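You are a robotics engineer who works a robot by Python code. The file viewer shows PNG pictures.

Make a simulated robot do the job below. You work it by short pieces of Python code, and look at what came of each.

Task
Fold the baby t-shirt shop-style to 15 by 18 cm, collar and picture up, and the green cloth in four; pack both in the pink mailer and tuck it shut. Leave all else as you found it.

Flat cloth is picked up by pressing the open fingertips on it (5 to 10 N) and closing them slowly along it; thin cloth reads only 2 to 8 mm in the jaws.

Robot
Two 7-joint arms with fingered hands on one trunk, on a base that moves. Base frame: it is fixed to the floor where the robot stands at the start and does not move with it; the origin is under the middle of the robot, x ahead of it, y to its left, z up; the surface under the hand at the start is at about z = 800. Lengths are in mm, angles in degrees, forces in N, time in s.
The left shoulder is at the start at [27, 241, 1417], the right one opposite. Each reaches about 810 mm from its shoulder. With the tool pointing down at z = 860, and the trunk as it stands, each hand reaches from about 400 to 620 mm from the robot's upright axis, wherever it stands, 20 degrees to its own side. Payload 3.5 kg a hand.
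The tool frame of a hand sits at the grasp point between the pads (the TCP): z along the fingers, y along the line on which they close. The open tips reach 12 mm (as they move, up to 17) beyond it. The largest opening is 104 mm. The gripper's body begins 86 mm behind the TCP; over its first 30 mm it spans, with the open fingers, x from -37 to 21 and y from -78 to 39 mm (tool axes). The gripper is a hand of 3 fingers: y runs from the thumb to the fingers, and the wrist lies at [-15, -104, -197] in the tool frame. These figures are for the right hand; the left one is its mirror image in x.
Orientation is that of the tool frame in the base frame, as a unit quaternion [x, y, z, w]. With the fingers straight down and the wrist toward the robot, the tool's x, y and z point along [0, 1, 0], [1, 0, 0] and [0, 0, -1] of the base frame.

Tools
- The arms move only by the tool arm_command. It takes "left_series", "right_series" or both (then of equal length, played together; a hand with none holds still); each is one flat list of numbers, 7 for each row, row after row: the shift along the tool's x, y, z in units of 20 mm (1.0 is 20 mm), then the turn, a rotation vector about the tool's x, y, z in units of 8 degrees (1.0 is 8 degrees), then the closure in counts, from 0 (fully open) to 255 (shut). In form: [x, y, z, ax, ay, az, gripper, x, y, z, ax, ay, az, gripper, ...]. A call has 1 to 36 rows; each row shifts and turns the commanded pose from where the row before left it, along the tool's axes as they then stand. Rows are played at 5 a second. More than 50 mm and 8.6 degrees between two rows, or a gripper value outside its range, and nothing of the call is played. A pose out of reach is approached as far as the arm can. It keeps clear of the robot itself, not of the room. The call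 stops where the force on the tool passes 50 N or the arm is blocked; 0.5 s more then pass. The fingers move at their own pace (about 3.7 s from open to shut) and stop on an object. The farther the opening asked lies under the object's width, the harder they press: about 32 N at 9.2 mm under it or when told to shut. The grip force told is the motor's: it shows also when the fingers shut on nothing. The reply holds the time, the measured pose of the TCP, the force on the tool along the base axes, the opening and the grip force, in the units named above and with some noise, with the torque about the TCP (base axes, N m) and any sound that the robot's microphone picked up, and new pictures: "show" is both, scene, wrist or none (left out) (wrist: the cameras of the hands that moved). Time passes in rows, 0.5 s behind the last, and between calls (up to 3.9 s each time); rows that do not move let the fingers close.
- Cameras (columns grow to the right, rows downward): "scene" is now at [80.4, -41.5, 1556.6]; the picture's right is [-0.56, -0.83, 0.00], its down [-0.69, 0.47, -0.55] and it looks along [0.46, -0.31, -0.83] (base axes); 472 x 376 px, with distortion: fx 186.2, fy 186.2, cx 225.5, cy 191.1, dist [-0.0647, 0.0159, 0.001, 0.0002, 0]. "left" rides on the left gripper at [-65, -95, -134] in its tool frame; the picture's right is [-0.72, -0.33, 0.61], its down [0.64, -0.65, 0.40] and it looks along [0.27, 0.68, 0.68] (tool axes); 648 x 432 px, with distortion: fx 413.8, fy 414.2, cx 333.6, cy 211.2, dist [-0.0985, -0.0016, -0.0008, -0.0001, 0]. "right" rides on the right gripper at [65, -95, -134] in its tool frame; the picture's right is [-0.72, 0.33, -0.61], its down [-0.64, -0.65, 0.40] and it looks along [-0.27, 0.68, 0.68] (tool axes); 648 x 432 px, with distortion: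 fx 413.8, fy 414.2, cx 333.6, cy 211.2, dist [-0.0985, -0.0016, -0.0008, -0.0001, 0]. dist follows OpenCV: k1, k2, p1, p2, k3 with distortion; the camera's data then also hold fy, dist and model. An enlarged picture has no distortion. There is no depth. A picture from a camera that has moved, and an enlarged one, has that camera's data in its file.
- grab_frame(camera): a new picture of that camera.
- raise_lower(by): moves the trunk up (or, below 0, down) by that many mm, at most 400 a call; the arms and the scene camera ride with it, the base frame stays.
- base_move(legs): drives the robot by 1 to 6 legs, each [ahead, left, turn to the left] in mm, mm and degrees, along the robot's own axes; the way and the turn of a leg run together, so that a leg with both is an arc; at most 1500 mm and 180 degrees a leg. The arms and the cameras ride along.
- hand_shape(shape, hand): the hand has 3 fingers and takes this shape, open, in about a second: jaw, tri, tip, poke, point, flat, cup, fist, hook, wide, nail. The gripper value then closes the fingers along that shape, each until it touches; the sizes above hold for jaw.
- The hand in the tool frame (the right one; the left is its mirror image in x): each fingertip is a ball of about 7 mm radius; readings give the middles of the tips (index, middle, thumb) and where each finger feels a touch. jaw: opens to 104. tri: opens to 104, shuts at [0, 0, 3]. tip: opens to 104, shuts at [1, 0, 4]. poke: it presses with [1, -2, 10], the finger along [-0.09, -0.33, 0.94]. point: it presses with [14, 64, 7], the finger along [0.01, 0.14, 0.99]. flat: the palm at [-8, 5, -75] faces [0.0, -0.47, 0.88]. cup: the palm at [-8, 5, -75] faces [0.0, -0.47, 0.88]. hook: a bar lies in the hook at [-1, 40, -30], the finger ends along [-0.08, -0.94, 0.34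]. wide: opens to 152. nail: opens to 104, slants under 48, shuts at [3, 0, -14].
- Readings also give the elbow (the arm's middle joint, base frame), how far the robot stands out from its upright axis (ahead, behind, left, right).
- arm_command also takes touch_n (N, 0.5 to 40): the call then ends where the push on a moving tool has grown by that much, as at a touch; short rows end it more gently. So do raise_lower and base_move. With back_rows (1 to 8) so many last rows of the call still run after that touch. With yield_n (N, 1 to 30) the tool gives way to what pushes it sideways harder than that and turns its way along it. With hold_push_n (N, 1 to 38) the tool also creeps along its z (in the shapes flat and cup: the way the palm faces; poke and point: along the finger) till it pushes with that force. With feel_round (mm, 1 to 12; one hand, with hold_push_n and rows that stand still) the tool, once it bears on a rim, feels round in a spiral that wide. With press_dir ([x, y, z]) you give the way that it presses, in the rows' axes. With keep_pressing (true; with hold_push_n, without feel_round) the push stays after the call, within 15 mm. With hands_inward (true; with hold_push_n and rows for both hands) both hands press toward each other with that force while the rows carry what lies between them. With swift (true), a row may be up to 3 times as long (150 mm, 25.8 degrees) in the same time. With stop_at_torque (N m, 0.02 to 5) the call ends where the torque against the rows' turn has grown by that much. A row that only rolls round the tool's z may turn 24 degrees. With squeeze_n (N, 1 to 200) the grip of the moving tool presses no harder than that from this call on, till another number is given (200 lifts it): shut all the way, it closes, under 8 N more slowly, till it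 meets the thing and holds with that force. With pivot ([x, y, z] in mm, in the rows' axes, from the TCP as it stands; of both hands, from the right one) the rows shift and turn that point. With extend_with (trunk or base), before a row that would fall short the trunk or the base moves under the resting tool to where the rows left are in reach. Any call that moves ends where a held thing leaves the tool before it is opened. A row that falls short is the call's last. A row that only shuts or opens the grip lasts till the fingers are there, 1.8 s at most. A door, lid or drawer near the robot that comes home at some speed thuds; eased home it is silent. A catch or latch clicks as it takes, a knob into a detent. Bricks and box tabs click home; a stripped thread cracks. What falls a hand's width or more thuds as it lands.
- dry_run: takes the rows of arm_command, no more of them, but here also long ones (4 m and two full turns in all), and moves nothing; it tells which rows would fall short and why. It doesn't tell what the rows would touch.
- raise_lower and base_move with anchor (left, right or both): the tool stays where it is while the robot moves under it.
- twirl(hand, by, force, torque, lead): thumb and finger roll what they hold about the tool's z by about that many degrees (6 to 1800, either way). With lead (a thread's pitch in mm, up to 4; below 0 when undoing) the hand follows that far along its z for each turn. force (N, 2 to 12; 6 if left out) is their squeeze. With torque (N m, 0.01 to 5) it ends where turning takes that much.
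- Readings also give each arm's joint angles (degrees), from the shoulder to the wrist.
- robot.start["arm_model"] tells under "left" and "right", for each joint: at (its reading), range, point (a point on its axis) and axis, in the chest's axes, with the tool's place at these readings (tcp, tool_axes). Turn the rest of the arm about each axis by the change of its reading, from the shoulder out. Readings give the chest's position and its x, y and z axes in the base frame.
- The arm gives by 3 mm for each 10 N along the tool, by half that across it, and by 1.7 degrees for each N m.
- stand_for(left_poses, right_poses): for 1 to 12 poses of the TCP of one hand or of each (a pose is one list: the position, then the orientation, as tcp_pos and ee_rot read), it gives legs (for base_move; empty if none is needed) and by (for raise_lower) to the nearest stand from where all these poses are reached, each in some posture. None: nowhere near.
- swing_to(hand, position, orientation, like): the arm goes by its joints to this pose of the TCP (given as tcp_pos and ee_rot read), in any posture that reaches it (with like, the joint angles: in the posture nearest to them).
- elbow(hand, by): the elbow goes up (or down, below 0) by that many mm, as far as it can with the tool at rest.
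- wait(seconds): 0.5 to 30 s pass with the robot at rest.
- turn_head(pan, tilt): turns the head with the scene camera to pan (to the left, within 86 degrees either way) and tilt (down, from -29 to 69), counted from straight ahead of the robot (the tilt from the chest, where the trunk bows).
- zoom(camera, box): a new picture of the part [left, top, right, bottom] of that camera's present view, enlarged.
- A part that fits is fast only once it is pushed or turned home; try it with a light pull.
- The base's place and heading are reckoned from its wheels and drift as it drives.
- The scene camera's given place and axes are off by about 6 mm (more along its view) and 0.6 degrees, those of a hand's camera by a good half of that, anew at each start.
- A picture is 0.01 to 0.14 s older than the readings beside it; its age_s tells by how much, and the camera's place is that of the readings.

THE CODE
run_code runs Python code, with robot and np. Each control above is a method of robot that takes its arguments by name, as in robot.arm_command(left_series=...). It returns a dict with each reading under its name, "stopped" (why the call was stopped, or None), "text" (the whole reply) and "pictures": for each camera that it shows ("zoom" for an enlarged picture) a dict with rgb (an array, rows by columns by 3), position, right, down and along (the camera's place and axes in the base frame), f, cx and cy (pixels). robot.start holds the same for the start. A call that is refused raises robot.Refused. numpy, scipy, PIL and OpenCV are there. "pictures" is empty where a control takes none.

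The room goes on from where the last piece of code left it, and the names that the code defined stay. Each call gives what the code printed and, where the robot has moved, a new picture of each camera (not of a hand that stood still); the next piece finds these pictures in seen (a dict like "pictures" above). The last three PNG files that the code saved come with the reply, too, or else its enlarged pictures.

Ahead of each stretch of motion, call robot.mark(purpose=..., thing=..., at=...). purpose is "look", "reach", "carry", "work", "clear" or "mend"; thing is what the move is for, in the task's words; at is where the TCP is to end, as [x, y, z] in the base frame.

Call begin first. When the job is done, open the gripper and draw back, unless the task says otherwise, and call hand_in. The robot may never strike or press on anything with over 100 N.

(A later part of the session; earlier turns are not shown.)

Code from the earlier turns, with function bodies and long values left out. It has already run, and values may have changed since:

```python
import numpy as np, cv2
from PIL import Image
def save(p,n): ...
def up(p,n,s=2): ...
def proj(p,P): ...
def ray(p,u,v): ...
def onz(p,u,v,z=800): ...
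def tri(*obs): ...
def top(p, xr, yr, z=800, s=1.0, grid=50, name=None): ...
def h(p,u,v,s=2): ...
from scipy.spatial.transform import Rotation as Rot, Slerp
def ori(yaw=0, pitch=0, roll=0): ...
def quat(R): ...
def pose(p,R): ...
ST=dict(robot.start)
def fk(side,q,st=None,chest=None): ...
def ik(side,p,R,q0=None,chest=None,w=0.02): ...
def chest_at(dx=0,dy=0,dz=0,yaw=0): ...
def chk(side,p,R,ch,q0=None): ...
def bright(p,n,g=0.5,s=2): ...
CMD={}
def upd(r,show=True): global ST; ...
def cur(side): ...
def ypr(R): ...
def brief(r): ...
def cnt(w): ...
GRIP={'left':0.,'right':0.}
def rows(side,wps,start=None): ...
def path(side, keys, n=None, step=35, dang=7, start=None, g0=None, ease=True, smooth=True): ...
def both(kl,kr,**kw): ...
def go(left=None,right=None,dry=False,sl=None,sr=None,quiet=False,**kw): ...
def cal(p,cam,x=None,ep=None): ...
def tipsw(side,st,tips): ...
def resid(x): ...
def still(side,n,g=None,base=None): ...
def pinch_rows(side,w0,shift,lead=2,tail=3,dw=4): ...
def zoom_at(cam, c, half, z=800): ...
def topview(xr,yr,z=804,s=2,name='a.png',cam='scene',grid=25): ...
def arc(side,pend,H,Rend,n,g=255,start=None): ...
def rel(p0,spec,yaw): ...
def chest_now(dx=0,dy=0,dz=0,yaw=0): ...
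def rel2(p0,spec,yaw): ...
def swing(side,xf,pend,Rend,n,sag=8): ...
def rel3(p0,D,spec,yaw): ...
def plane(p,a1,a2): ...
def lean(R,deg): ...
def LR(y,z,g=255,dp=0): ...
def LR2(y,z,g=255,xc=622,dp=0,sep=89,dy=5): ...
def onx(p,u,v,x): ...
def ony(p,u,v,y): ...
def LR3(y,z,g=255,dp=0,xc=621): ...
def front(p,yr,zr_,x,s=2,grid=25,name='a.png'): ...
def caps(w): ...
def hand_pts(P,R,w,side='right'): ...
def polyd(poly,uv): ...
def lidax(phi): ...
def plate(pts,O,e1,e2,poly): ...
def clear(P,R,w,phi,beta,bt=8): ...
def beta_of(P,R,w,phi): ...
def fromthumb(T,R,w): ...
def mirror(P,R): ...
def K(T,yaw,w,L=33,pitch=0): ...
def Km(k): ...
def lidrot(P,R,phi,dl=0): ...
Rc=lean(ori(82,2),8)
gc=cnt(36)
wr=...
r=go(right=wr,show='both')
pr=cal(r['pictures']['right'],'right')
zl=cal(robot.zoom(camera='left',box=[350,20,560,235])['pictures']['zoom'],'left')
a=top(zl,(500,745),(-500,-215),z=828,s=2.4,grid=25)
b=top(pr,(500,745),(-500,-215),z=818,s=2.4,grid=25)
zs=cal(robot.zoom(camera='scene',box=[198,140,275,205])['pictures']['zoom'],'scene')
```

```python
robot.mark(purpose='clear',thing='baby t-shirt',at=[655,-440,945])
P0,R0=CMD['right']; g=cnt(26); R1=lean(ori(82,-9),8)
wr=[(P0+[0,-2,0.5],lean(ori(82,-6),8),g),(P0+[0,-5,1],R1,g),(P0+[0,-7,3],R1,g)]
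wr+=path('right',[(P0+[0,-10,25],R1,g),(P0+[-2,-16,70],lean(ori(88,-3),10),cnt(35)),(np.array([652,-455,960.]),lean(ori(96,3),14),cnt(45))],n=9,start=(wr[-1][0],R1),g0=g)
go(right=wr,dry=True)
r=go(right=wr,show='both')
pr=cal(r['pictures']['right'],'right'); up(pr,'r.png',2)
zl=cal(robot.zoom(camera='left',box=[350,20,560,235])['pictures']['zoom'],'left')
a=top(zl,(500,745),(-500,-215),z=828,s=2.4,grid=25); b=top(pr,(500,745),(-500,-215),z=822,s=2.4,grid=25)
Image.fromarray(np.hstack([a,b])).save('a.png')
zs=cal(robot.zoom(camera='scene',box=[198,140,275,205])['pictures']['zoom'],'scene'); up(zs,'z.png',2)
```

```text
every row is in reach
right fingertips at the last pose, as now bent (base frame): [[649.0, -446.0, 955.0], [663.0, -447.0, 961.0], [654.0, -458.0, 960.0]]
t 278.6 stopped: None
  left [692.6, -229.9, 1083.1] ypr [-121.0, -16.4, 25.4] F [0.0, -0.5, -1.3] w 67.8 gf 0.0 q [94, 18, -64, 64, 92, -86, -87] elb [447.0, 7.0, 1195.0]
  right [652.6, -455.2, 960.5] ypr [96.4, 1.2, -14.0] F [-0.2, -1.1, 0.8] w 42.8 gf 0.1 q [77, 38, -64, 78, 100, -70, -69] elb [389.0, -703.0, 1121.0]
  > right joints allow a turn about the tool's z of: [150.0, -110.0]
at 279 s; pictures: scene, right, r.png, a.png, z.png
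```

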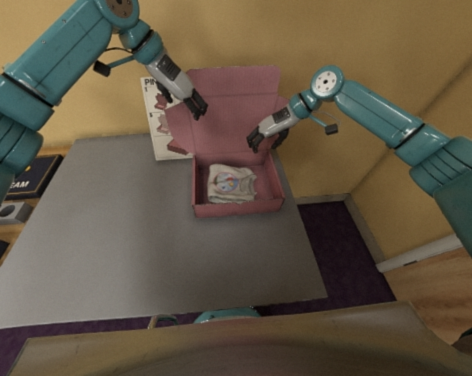

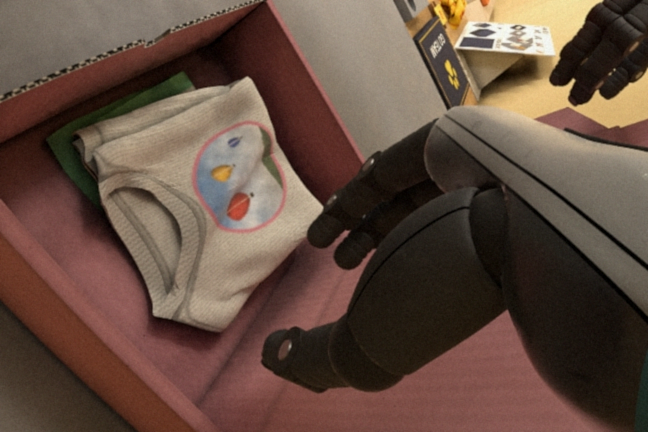

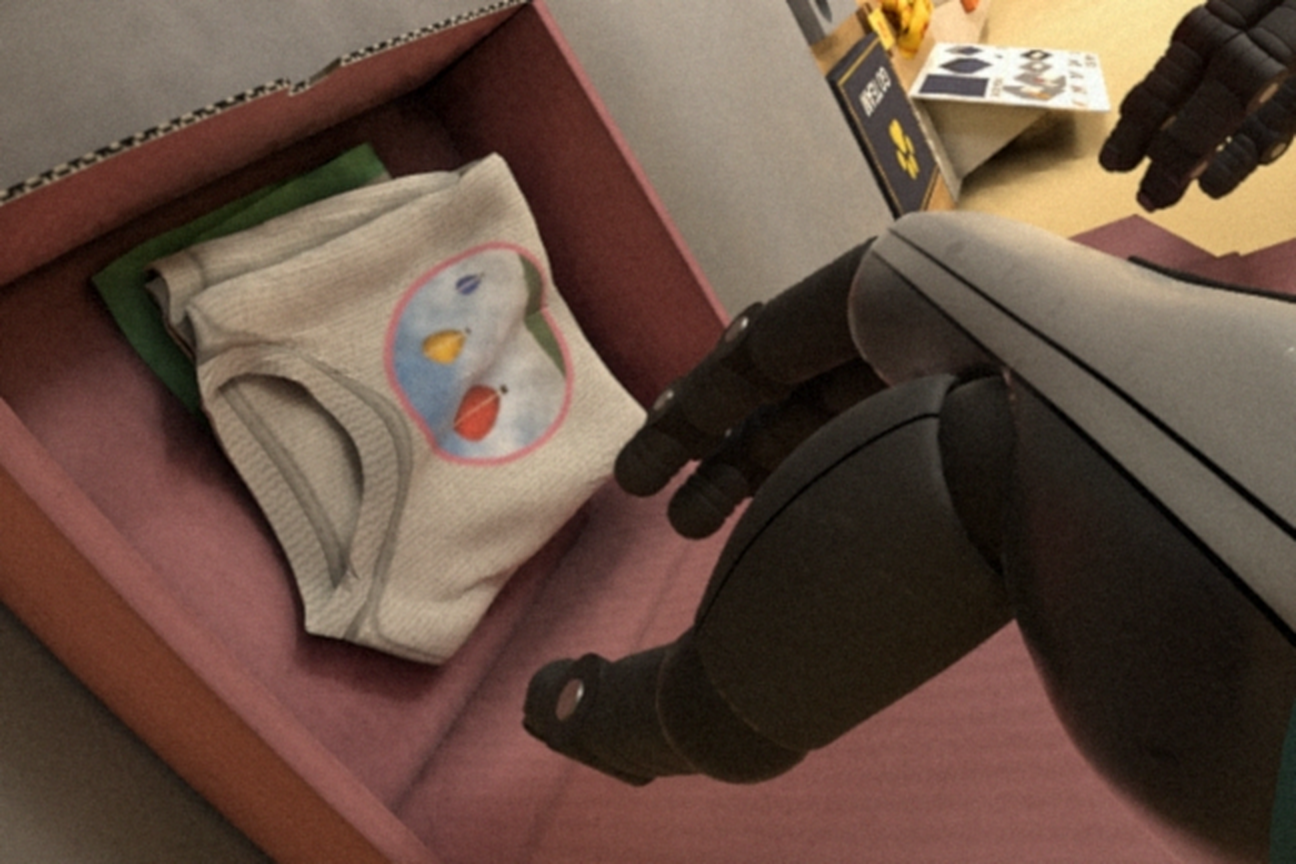

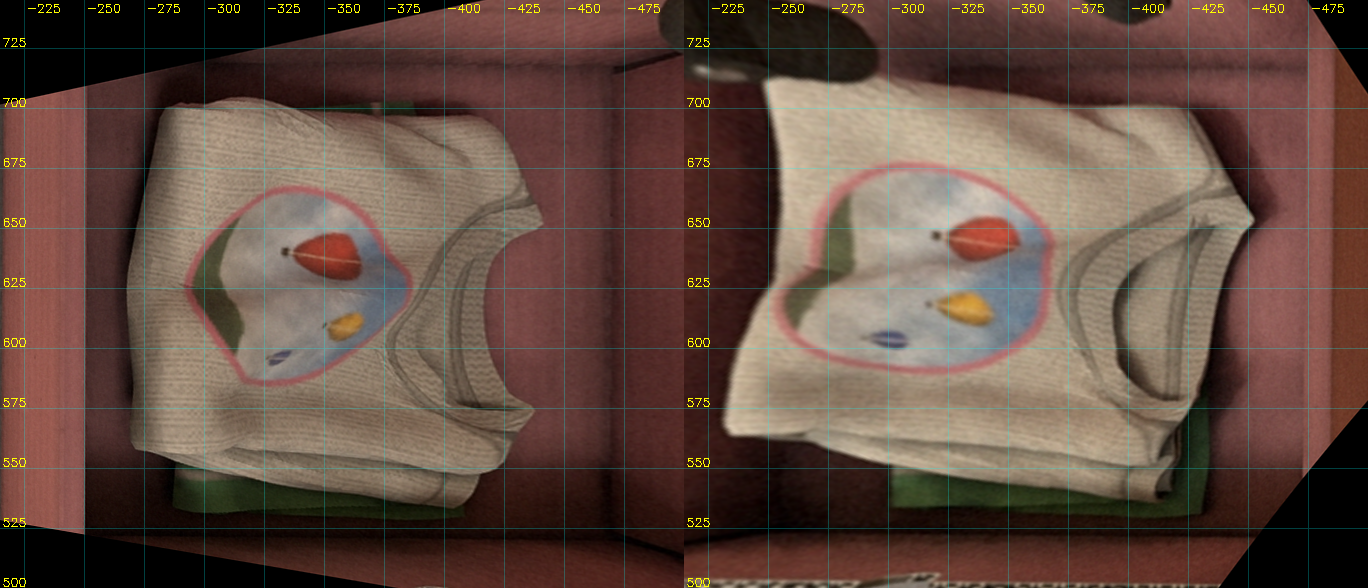

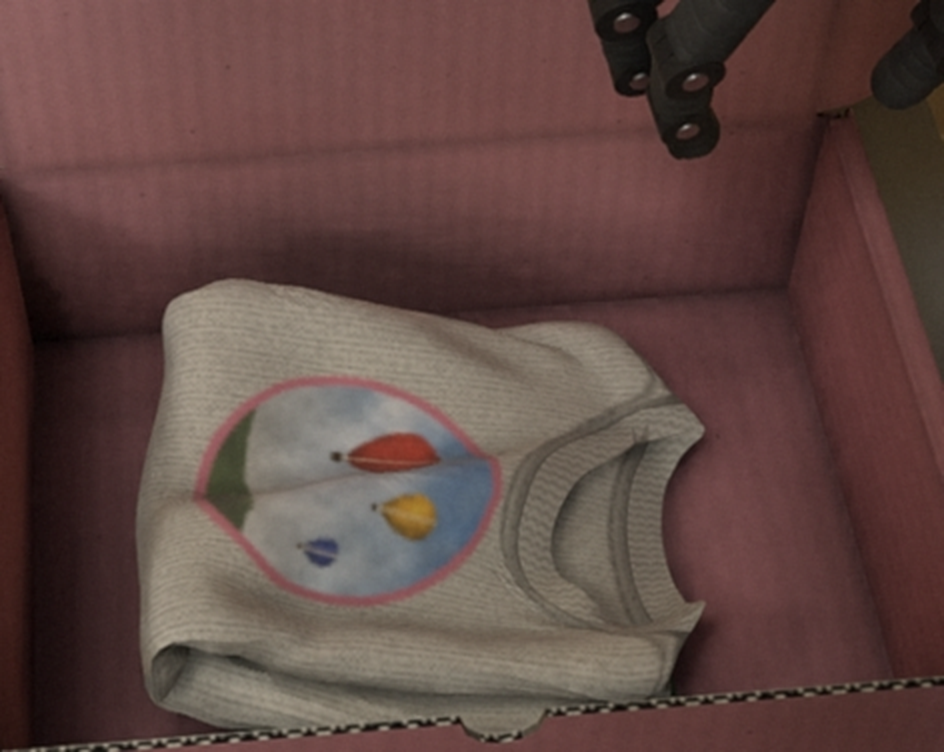

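```python
zr=cal(robot.zoom(camera='right',box=[40,60,340,345])['pictures']['zoom'],'right')
zl=cal(robot.zoom(camera='left',box=[350,20,560,235])['pictures']['zoom'],'left')
up(zr,'r.png',2); up(zl,'l.png',2)
```

```text
at 279 s; pictures: r.png, l.png
```

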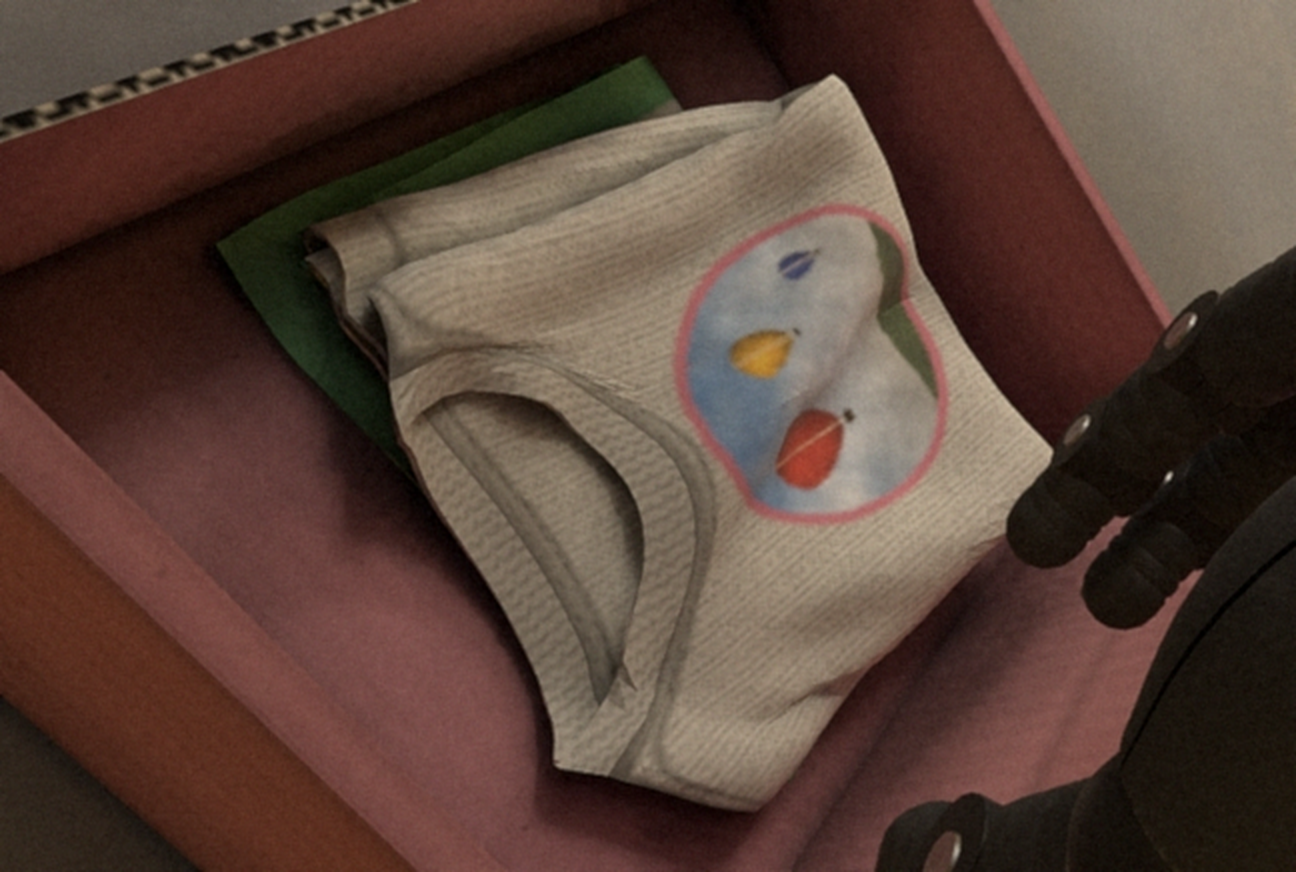

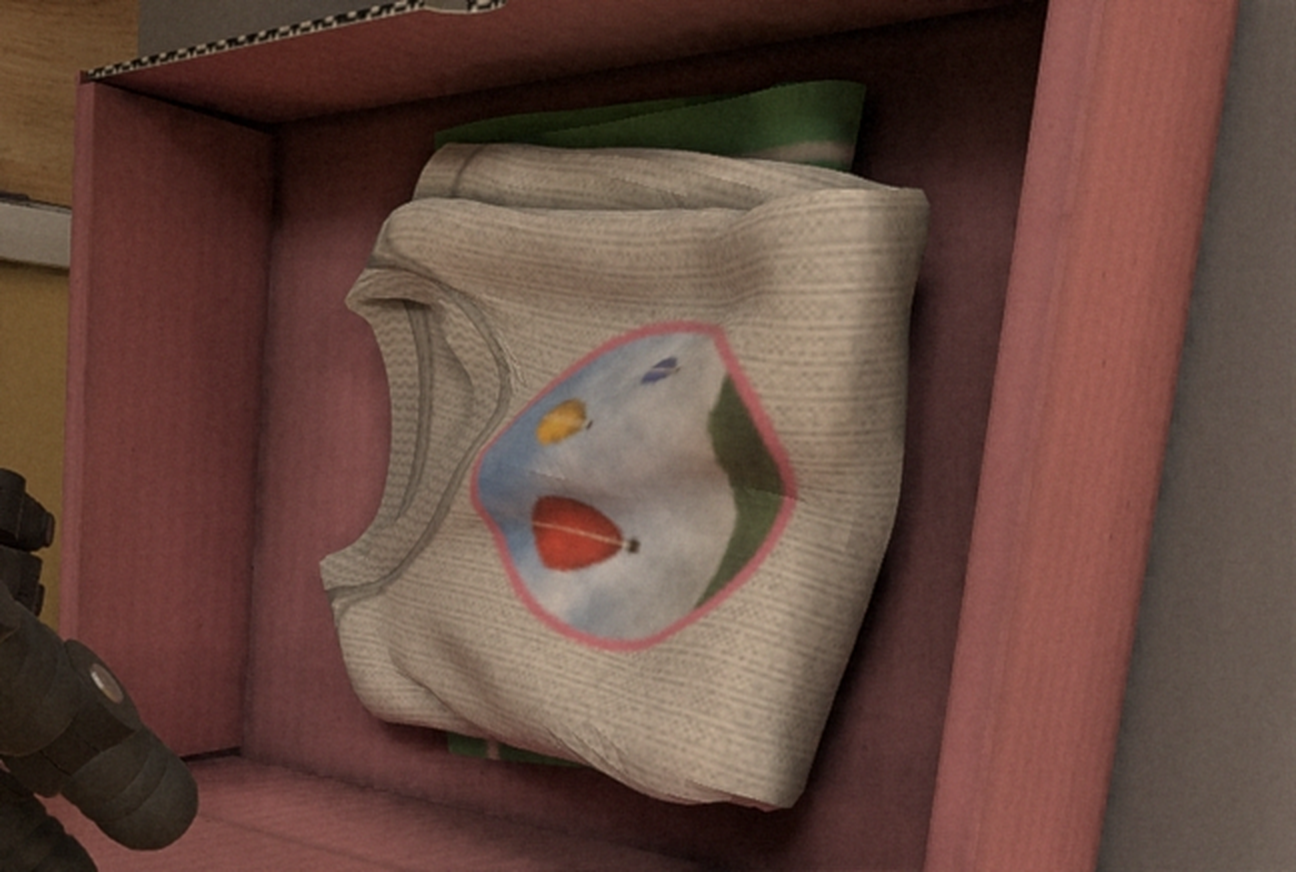

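```python
print('red basket',tri(h(zr,849,415),h(zl,633,546),h(zs,336,456)))
print('yellow basket',tri(h(zr,797,332),h(zl,590,425),h(zs,377,507)))
print('blue',tri(h(zr,797,265),h(zl,658,372),h(zs,321,552)))
print('ring valley',tri(h(zr,905,298),h(zl,793,498),h(zs,200,497)))
print('ring near-fold',tri(h(zr,880,222),h(zl,728,355)))
print('collar far tip',tri(h(zr,556,766),h(zl,319,563),h(zs,704,431)))
print('collar near tip',tri(h(zl,346,301),h(zs,705,602)))
print('fold near top',tri(h(zr,834,75),h(zs,158,648)))
R_=[((305,235),821),((380,207),822),((560,147),822),((690,110),820),((760,810),822),((850,680),826),((556,766),824),((1000,535),836)]
L_=[((445,145),822),((650,149),822),((922,190),826),((930,210),826),((900,490),824),((795,805),830),((690,803),836),((385,720),826),((319,563),824),((346,301),829)]
A=np.array([onz(*h(zr,*uv),z) for uv,z in R_]); B=np.array([onz(*h(zl,*uv),z) for uv,z in L_])
print(A.round(0).tolist()); print(B.round(0).tolist())
for nm,X in (('left',B),('both',np.r_[A,B])):
    print(nm,cv2.minAreaRect(X[:,:2].astype(np.float32)),np.ptp(X[:,:2],axis=0))
X=np.r_[A,B][:,:2]
for a in (0,3,5,7,9): 
    Q=Rot.from_euler('z',a,degrees=True).as_matrix()[:2,:2]; print(a,np.ptp(X@Q.T,axis=0).round(0))
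```

```text
red basket (array([ 642. , -330.3,  833.6]), array([1.9, 1.9, 0.6]))
yellow basket (array([ 612.4, -339.3,  845.1]), array([2.1, 1.9, 0.3]))
blue (array([ 599.4, -322.2,  843.1]), array([2.1, 1.7, 0.8]))
ring valley (array([ 627.7, -287.4,  838. ]), array([2.1, 1.4, 0.9]))
ring near-fold (array([ 600.2, -298.2,  856.7]), array([4.9, 4.9]))
collar far tip (array([ 653.9, -449.7,  817.7]), array([1.3, 1.2, 1. ]))
collar near tip (array([ 575.4, -431.5,  834.8]), array([0.4, 0.4]))
fold near top (array([ 565. , -272.8,  851. ]), array([0.9, 0.9]))
[[537.0, -413.0, 821.0], [539.0, -396.0, 822.0], [545.0, -345.0, 822.0], [552.0, -297.0, 820.0], [700.0, -424.0, 822.0], [697.0, -382.0, 826.0], [653.0, -453.0, 824.0], [705.0, -311.0, 836.0]]
[[532.0, -409.0, 822.0], [541.0, -344.0, 822.0], [558.0, -272.0, 826.0], [562.0, -270.0, 826.0], [623.0, -269.0, 824.0], [699.0, -282.0, 830.0], [703.0, -306.0, 836.0], [697.0, -413.0, 826.0], [652.0, -445.0, 824.0], [574.0, -436.0, 829.0]]
left ((621.0142822265625, -355.05560302734375), (171.30523681640625, 164.36795043945312), 83.73397827148438) [170.09247064 175.51547908]
both ((623.5040893554688, -359.2528076171875), (178.763671875, 168.2869415283203), 82.8060302734375) [172.69796648 183.91251507]
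0 [173. 184.]
3 [168. 182.]
5 [168. 181.]
7 [168. 179.]
9 [170. 177.]
at 279 s; pictures: none, as the robot has not moved
```

```python
g=cnt(66); Rq=ori(8,2)
keys=[(np.array([635,-385,915.]),lean(ori(55,2),6),g),(np.array([626,-305,882.]),Rq,g),(np.array([625,-298,858.]),Rq,g),(np.array([625,-292,840.]),Rq,g),(np.array([625,-286,830.]),Rq,g)]
wr=path('right',keys[:2],step=30,dang=7.5)
wr+=path('right',keys[2:],n=6,start=(keys[1][0],Rq),g0=g)
print(len(wr)); go(right=wr,dry=True)
robot.mark(purpose='work',thing='baby t-shirt',at=[625,-286,830])
r=go(right=wr,show='both')
pr=cal(r['pictures']['right'],'right'); up(pr,'r.png',2)
zl=cal(robot.zoom(camera='left',box=[350,20,560,235])['pictures']['zoom'],'left'); up(zl,'l.png',2)
```

```text
21
every row is in reach
right fingertips at the last pose, as now bent (base frame): [[652.0, -276.0, 827.0], [656.0, -292.0, 827.0], [595.0, -290.0, 826.0]]
t 283.1 stopped: None
  left [692.6, -229.9, 1083.0] ypr [-121.0, -16.4, 25.4] F [-0.1, -0.2, -1.4] w 67.8 gf 0.1 q [94, 18, -63, 64, 92, -86, -87] elb [447.0, 7.0, 1195.0]
  right [624.5, -285.9, 830.2] ypr [7.9, 2.0, 0.1] F [-0.5, -0.8, 1.7] w 65.5 gf 0.1 q [61, 10, -74, 86, 19, -75, 64] elb [393.0, -568.0, 1022.0]
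  > right joints allow a turn about the tool's z of: [80.0, -100.0]
at 284 s; pictures: scene, right, r.png, l.png
```

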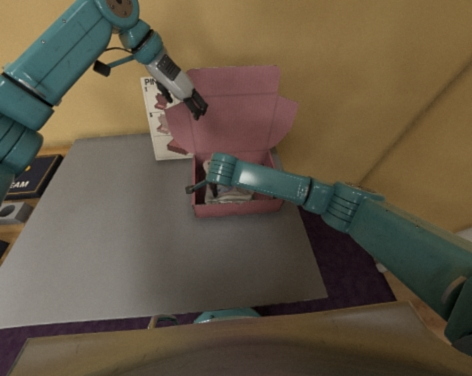

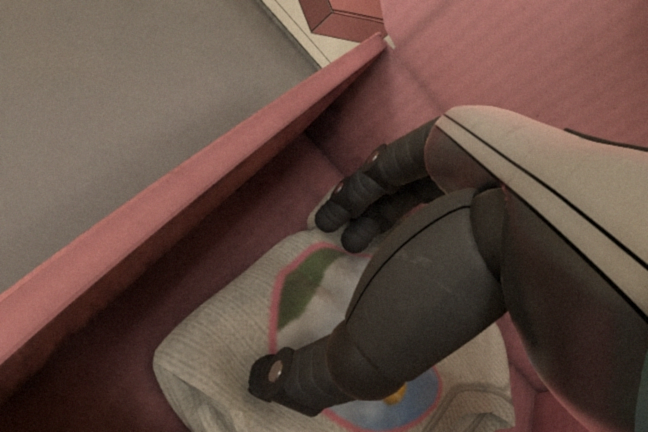

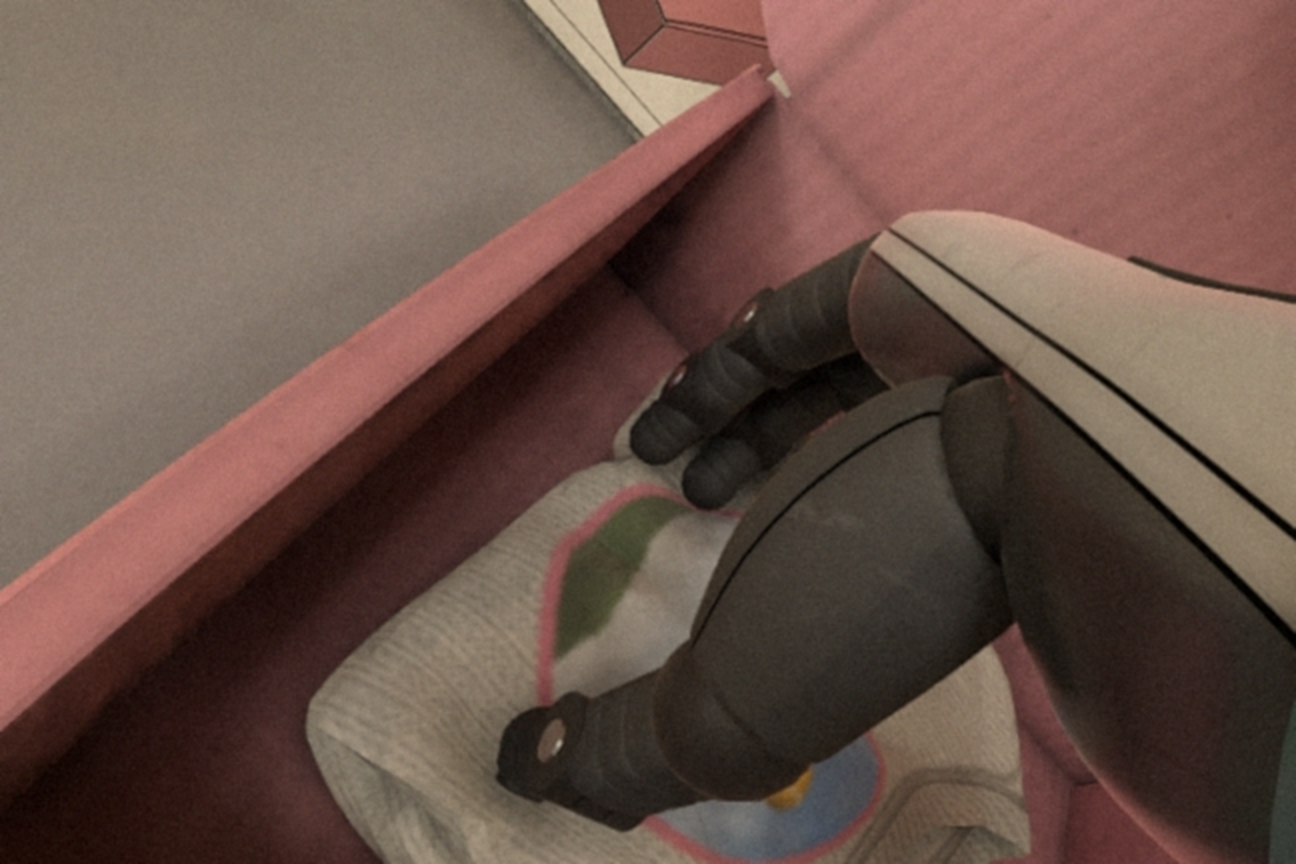

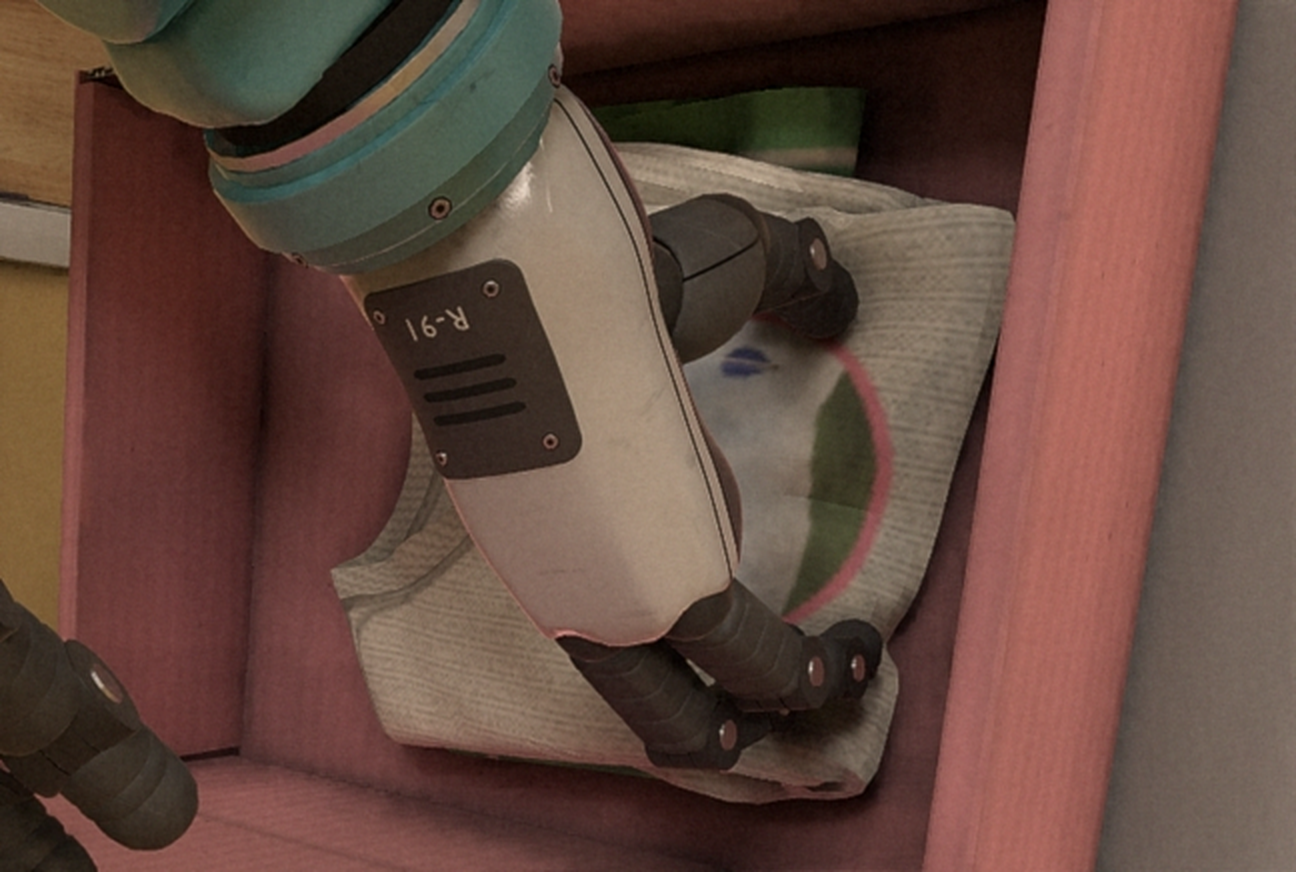

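```python
robot.mark(purpose='clear',thing='baby t-shirt',at=[652,-455,960])
keys=[(np.array([625,-288,868.]),Rq,g),(np.array([634,-370,912.]),lean(ori(50,2),6),g),(np.array([652,-455,960.]),lean(ori(96,3),14),g)]
wr=path('right',keys,step=16,dang=7.5,n=17)
go(right=wr,dry=True)
r=go(right=wr,show='both')
zr=cal(robot.zoom(camera='right',box=[40,50,360,345])['pictures']['zoom'],'right')
zl=cal(robot.zoom(camera='left',box=[350,20,560,235])['pictures']['zoom'],'left')
zs=cal(robot.zoom(camera='scene',box=[198,140,275,205])['pictures']['zoom'],'scene')
up(zr,'r.png',2); up(zl,'l.png',2); up(zs,'z.png',2)
```

```text
every row is in reach
right fingertips at the last pose, as now bent (base frame): [[643.0, -415.0, 955.0], [660.0, -413.0, 959.0], [658.0, -495.0, 956.0]]
t 287.9 stopped: None
  left [692.7, -230.0, 1083.0] ypr [-121.0, -16.4, 25.4] F [0.1, -0.3, -1.5] w 67.8 gf 0.0 q [94, 18, -64, 64, 92, -86, -87] elb [447.0, 7.0, 1195.0]
  right [652.1, -454.5, 960.3] ypr [96.9, 1.5, -13.9] F [-0.3, -0.7, 0.7] w 66.1 gf 0.1 q [78, 38, -66, 77, 102, -69, -70] elb [390.0, -704.0, 1125.0]
  > right joints allow a turn about the tool's z of: [210.0, -110.0]
at 288 s; pictures: scene, right, r.png, l.png, z.png
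```

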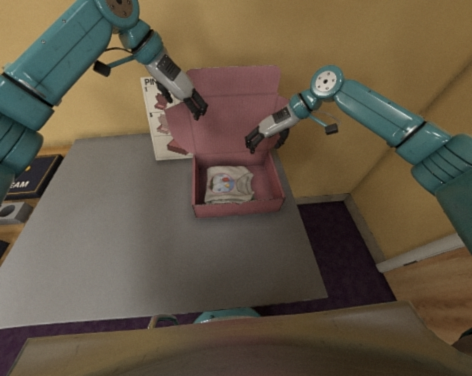

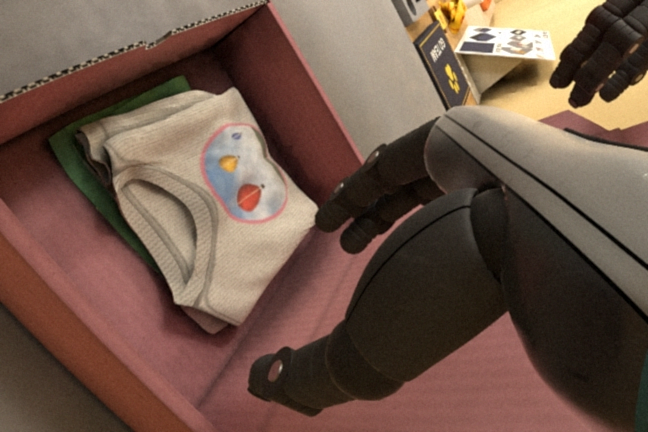

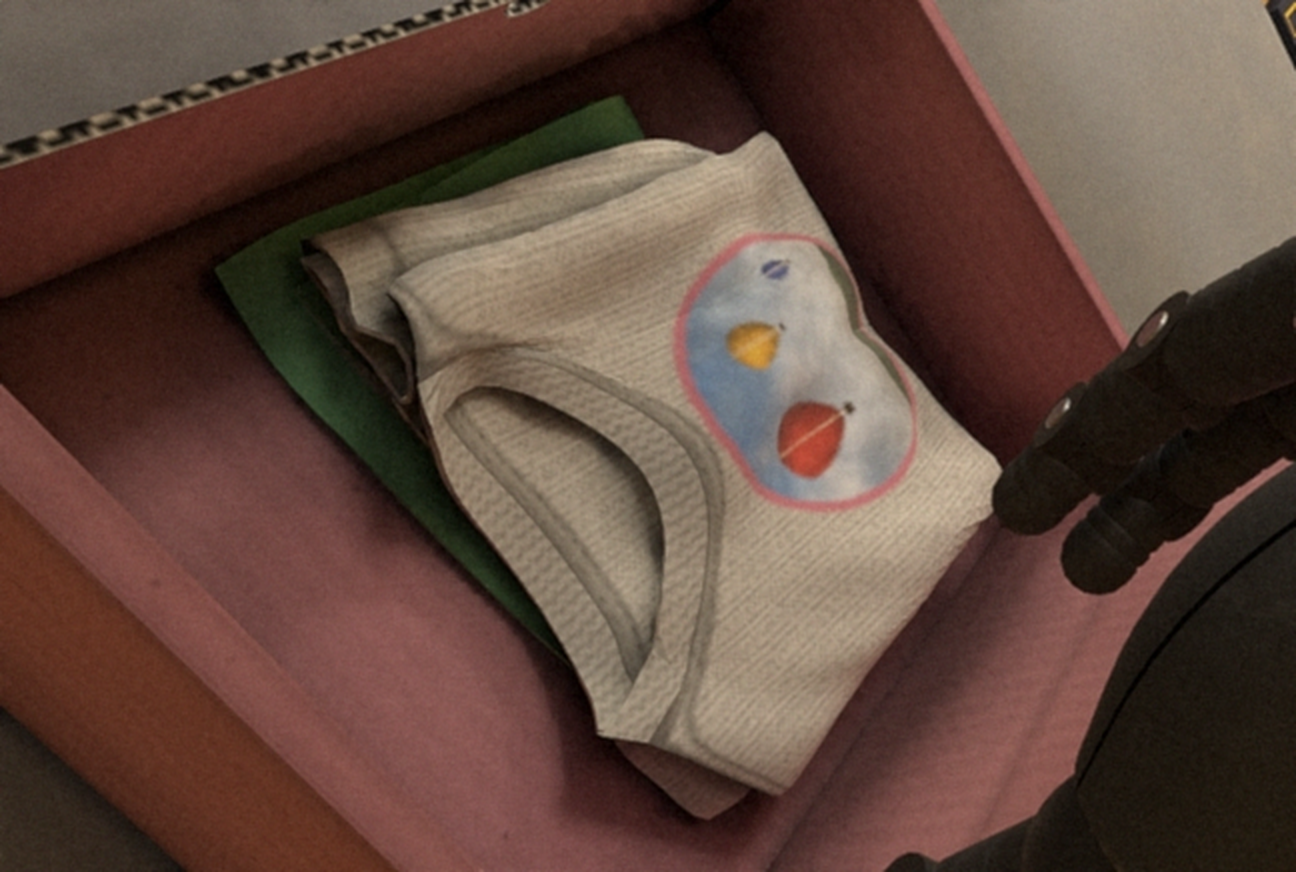

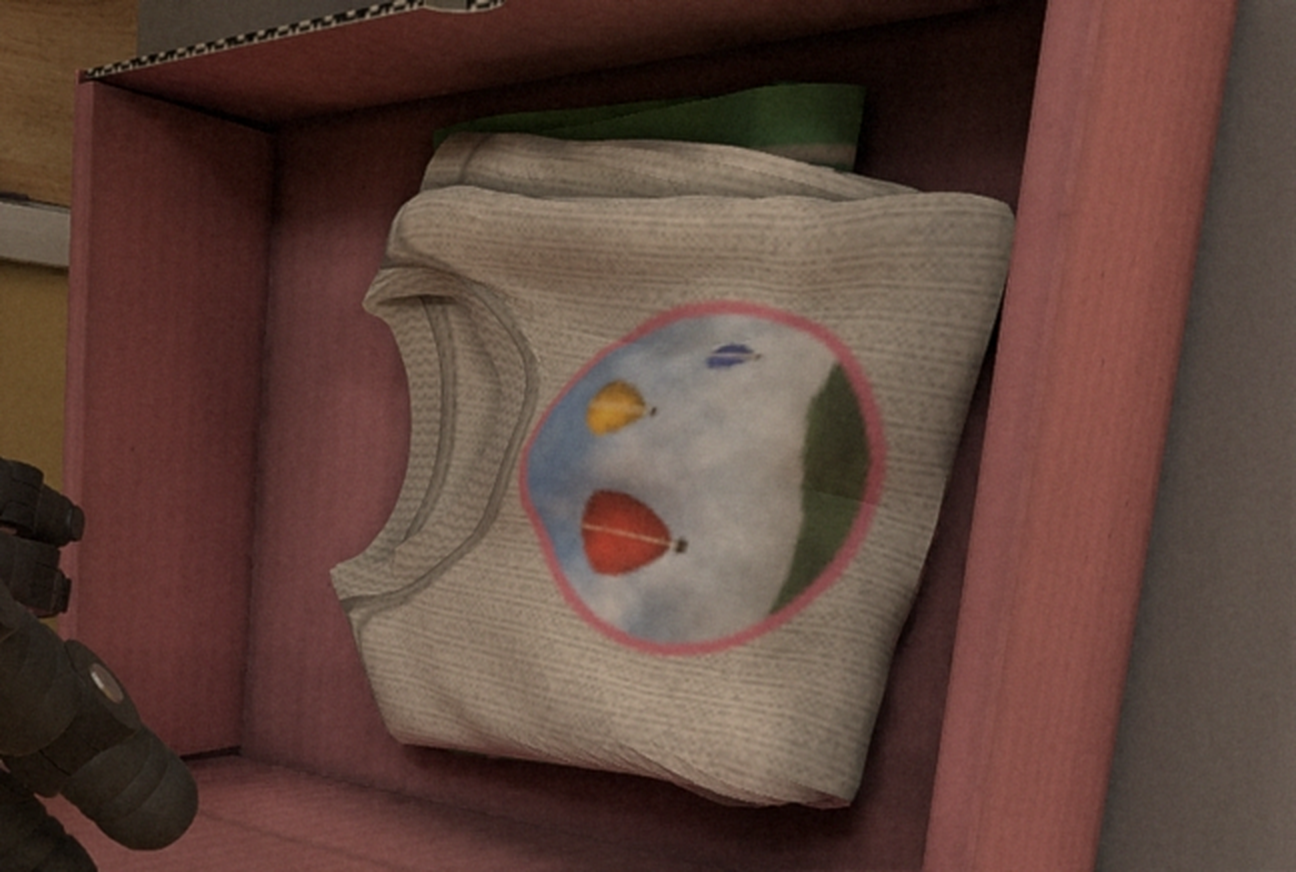

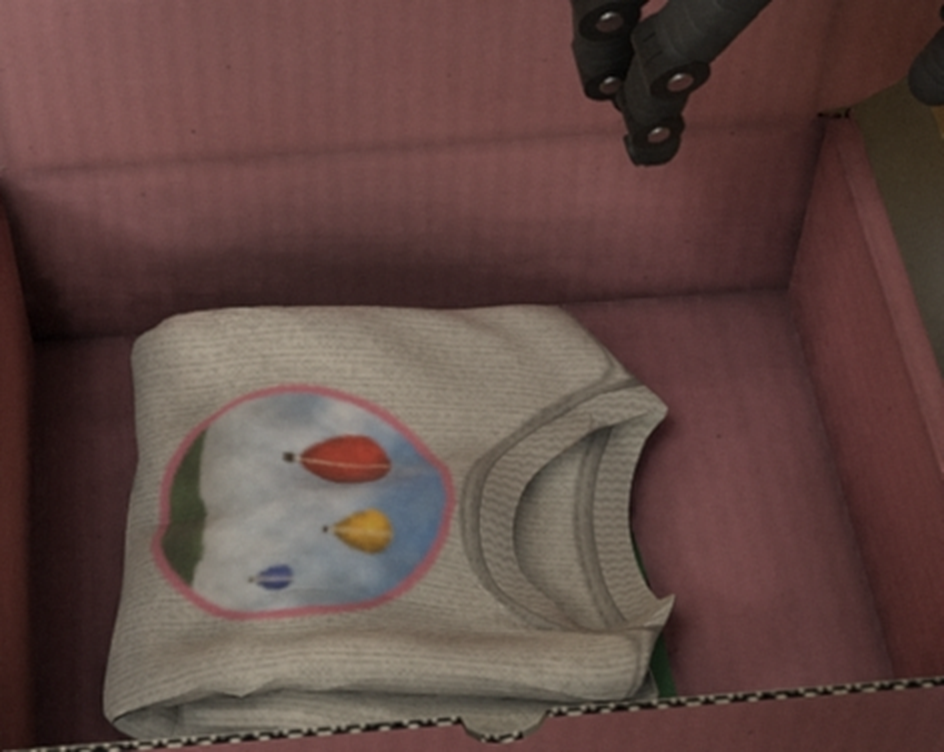

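```python
print('red basket',tri(h(zr,850,407),h(zl,681,546),h(zs,289,457)))
print('yellow basket',tri(h(zr,782,327),h(zl,653,411),h(zs,326,529)))
print('blue',tri(h(zr,775,270),h(zl,730,357),h(zs,276,577)))
print('collar far tip',tri(h(zr,598,736),h(zl,330,571),h(zs,668,410)))
print('collar near tip',tri(h(zl,363,301),h(zs,674,595)))
print('fold near',tri(h(zr,765,131),h(zs,112,718)),tri(h(zl,1008,205),h(zs,108,718)))
print('far shoulder',tri(h(zr,778,795),h(zl,398,740)))
print('hem near',tri(h(zr,303,241),h(zl,452,135)))
for z in (810,816): print('hem far',onz(*h(zr,707,820),z).round(0))
R_=[((303,241),821),((380,214),822),((560,158),822),((650,138),820),((778,795),832),((860,675),830),((598,736),830),((707,820),812),((990,512),834)]
L_=[((470,132),822),((650,140),822),((1008,205),820),((1013,230),820),((935,530),820),((850,802),826),((750,805),832),((398,740),832),((330,571),830),((363,301),834)]
A=np.array([onz(*h(zr,*uv),z) for uv,z in R_]); B=np.array([onz(*h(zl,*uv),z) for uv,z in L_])
print(A.round(0).tolist()); print(B.round(0).tolist())
X=np.r_[A+[-2,2,0],B+[2,0,0]][:,:2]; print(cv2.minAreaRect(X.astype(np.float32)))
for a in (0,3,5,7,9): 
    Q=Rot.from_euler('z',a,degrees=True).as_matrix()[:2,:2]; print(a,np.ptp(X@Q.T,axis=0).round(0))
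a=top(zl,(500,745),(-500,-215),z=826,s=2.4,grid=25); b=top(zr,(500,745),(-500,-215),z=822,s=2.4,grid=25)
Image.fromarray(np.hstack([a,b])).save('a.png')
```

```text
red basket (array([ 640.8, -315.5,  836.7]), array([1.8, 1.6, 0.3]))
yellow basket (array([ 608.6, -324.1,  841.3]), array([1.9, 1.7, 0.3]))
blue (array([ 595.6, -307.9,  836.9]), array([1.7, 1.6, 0.2]))
collar far tip (array([ 655.4, -437.1,  827.1]), array([1. , 1.1, 0.8]))
collar near tip (array([ 576.3, -422.1,  838.3]), array([0.4, 0.4]))
fold near (array([ 562.1, -257.2,  820.9]), array([0.6, 0.6])) (array([ 561.8, -255.9,  820.2]), array([0.4, 0.4]))
far shoulder (array([ 704.5, -410.1,  823. ]), array([1.3, 1.3]))
hem near (array([ 531.3, -408. ,  820.4]), array([1.7, 1.7]))
hem far [ 700. -423.  810.]
hem far [ 697. -426.  816.]
[[533.0, -409.0, 821.0], [535.0, -390.0, 822.0], [542.0, -336.0, 822.0], [548.0, -301.0, 820.0], [701.0, -416.0, 832.0], [702.0, -370.0, 830.0], [655.0, -439.0, 830.0], [699.0, -424.0, 812.0], [704.0, -287.0, 834.0]]
[[530.0, -401.0, 822.0], [538.0, -344.0, 822.0], [562.0, -256.0, 820.0], [567.0, -254.0, 820.0], [632.0, -262.0, 820.0], [697.0, -271.0, 826.0], [701.0, -292.0, 832.0], [701.0, -402.0, 832.0], [654.0, -435.0, 830.0], [575.0, -425.0, 834.0]]
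((624.263916015625, -347.05224609375), (171.639892578125, 170.89451599121094), 82.88333892822266)
0 [172. 183.]
3 [172. 179.]
5 [171. 175.]
7 [171. 172.]
9 [172. 172.]
at 288 s; pictures: a.png
```

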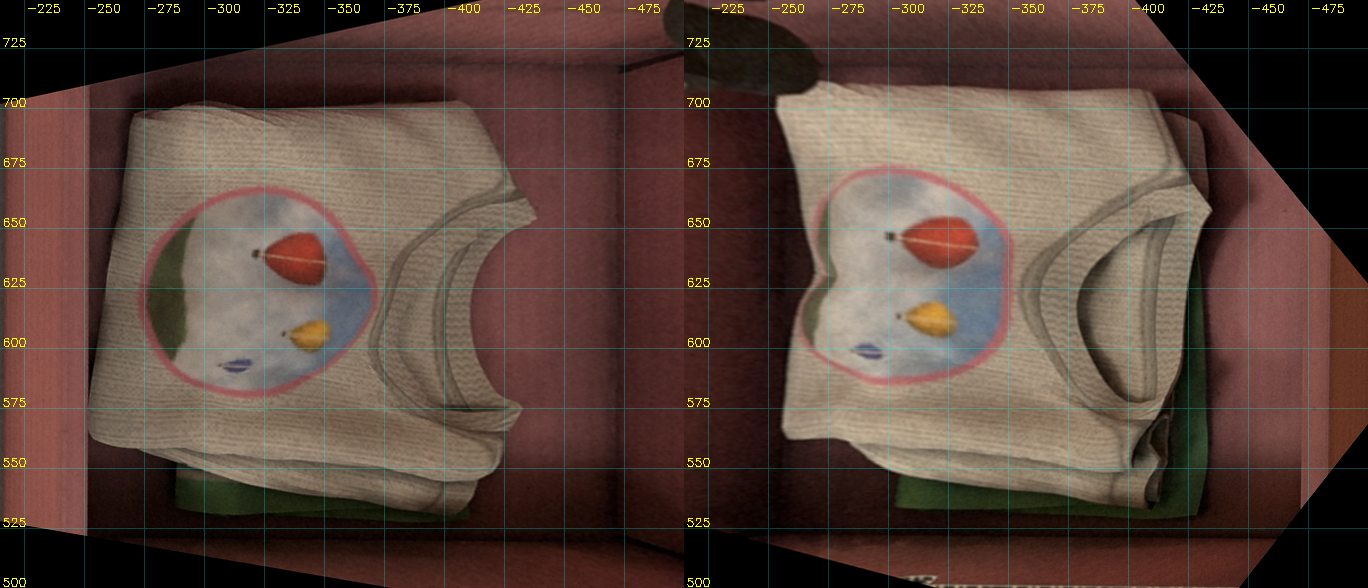

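```python
Pl,Rl=cur('left'); print(clear(*mirror(Pl,Rl),104,90,0))
gt=cnt(20)
RL=lean(ori(-88,2),-12); RR=lean(ori(88,2),27)
kl=[(np.array([640,-275,1020.]),lean(ori(-104,2),14),gt),(np.array([556,-365,915.]),lean(ori(-90,2),-6),gt),(np.array([537,-385,872.]),RL,gt),(np.array([532,-385,848.]),RL,gt)]
kr=[(np.array([680,-420,915.]),lean(ori(92,2),22),gt),(np.array([704,-396,872.]),RR,gt),(np.array([712,-394,848.]),RR,gt)]
wl,wr=both(kl,kr,n=16); wl=[(p,R,gt) for p,R,_ in wl]; wr=[(p,R,gt) for p,R,_ in wr]
go(left=wl,right=wr,dry=True)
ch=chest_now()
print(chk('left',kl[-1][0],RL,ch,q0=ST['left_joint angles'])); print(chk('right',kr[-1][0],RR,ch,q0=ST['right_joint angles']))
def hh(Pl,Rl,wl_,Pr,Rr,wr_):
    A=hand_pts(Pl,Rl,wl_,'left'); B=hand_pts(Pr,Rr,wr_,'right')
    d=np.linalg.norm(np.array([a[1] for a in A])[:,None]-np.array([b[1] for b in B])[None],axis=-1)-np.array([a[2] for a in A])[:,None]-np.array([b[2] for b in B])[None]
    i,j=np.unravel_index(d.argmin(),d.shape); return round(float(d.min())),A[i][0],B[j][0]
for a,b in zip(wl,wr): print(a[0].round(0),b[0].round(0),hh(a[0],a[1],50,b[0],b[1],50),min(clear(b[0],b[1],30,90,0).values()))
print(hh(np.array([555,-385,828.]),RL,20,np.array([690,-394,827.]),RR,20))
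X=hand_pts(np.array([713,-394,827.]),RR,20); print('max x',max((p[1][0]+p[2],p[0]) for p in X))
```

```text
{'lid_f': 47.2, 'lid_o': 46.8, 'tuck': 43.5, 'flap_th': 24.1, 'flap_f': 66.1, 'flap_b': 102.1}
every row is in reach
left fingertips at the last pose, as now bent (base frame): [[527.0, -426.0, 846.0], [543.0, -426.0, 842.0], [530.0, -342.0, 844.0]]
right fingertips at the last pose, as now bent (base frame): [[710.0, -354.0, 843.0], [725.0, -355.0, 850.0], [713.0, -435.0, 842.0]]
left [ 532. -385.  848.] q=[66.0, 7.0, -71.0, 69.0, 86.0, -64.0, -33.0] err=0.0,0.0 elbow=[413.0, -51.0, 1045.0] wrist=[583.0, -273.0, 1034.0]
right [ 712. -394.  848.] q=[68.0, 26.0, -70.0, 66.0, 88.0, -43.0, -74.0] err=0.0,0.0 elbow=[397.0, -648.0, 1066.0] wrist=[634.0, -506.0, 1026.0]
[ 687. -234. 1077.] [ 655. -451.  956.] (138, 'mid', 'body') 47.2
[ 681. -239. 1069.] [ 658. -447.  951.] (128, 'mid', 'body') 45.3
[ 673. -245. 1060.] [ 661. -442.  946.] (116, 'mid', 'body') 43.7
[ 664. -253. 1049.] [ 665. -437.  939.] (102, 'mid', 'body') 42.5
[ 653. -263. 1036.] [ 670. -432.  932.] (87, 'mid', 'body') 41.0
[ 642. -273. 1022.] [ 674. -427.  925.] (72, 'mid', 'body') 36.1
[ 629. -286. 1007.] [ 679. -421.  917.] (54, 'mid', 'body') 31.1
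[ 614. -302.  990.] [ 684. -416.  909.] (36, 'mid', 'body') 26.0
[ 598. -319.  972.] [ 689. -410.  900.] (26, 'mid', 'body') 20.6
[ 582. -336.  953.] [ 694. -404.  892.] (29, 'mid', 'body') 15.4
[ 568. -352.  935.] [ 698. -400.  884.] (39, 'mid', 'body') 10.6
[ 557. -364.  916.] [ 702. -397.  876.] (44, 'body', 'wrist') 6.5
[ 547. -376.  898.] [ 706. -395.  868.] (39, 'body', 'wrist') 5.3
[ 540. -384.  880.] [ 708. -395.  861.] (39, 'body', 'wrist') 4.9
[ 535. -385.  863.] [ 710. -394.  854.] (45, 'body', 'wrist') 5.5
[ 532. -385.  848.] [ 712. -394.  848.] (50, 'body', 'body') 6.3
(6, 'body', 'body')
max x (np.float64(732.2368139699614), 'mid')
at 288 s; pictures: scene
```

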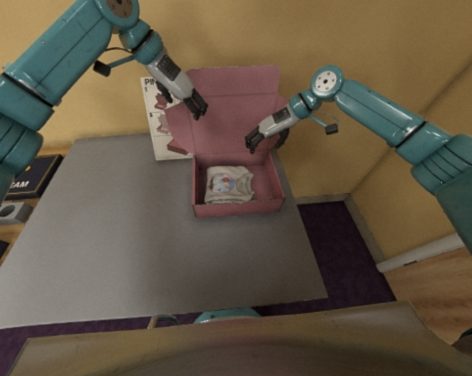

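```python
robot.mark(purpose='reach',thing='baby t-shirt',at=[532,-385,848])
upd(robot.hand_shape(shape='tip',hand='right'),False); upd(robot.hand_shape(shape='tip',hand='left'),False); GRIP['right']=0; GRIP['left']=0
wl,wr=both(kl,kr,n=16); wl=[(p,R,gt) for p,R,_ in wl]; wr=[(p,R,gt) for p,R,_ in wr]
go(left=wl,right=wr,dry=True)
r=go(left=wl,right=wr,show='both'); print(ST['left_fingertips'],ST['right_fingertips'])
pr=cal(r['pictures']['right'],'right'); pl=cal(r['pictures']['left'],'left'); up(pr,'r.png',2); up(pl,'l.png',2)
zs=cal(robot.zoom(camera='scene',box=[190,130,290,215])['pictures']['zoom'],'scene'); up(zs,'z.png',2)
```

```text
every row is in reach
left fingertips at the last pose, as now bent (base frame): [[533.0, -442.0, 847.0], [550.0, -378.0, 890.0], [529.0, -325.0, 844.0]]
right fingertips at the last pose, as now bent (base frame): [[714.0, -337.0, 849.0], [699.0, -400.0, 893.0], [712.0, -454.0, 844.0]]
t 293.4 stopped: None
  left [532.0, -384.2, 847.7] ypr [-87.6, 1.2, -12.2] F [0.3, 0.1, 0.6] w 19.9 gf 0.1 q [67, 7, -73, 69, 88, -63, -33] elb [416.0, -50.0, 1051.0]
  right [712.1, -394.3, 847.7] ypr [89.3, 2.6, -27.1] F [0.2, -2.2, 2.1] w 20.2 gf 0.1 q [68, 26, -70, 66, 89, -43, -74] elb [397.0, -648.0, 1066.0]
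  > left joints allow a turn about the tool's z of: [40.0, -140.0]
  > right joints allow a turn about the tool's z of: [70.0, -50.0]
[[0.5, 16.3, 3.8], [8.5, -4.3, -46.7], [-0.1, -17.9, 2.6]] [[-0.6, 17.4, 4.4], [-8.8, -4.2, -46.9], [-0.1, -18.4, 3.7]]
at 293 s; pictures: scene, right, left, r.png, l.png, z.png
```

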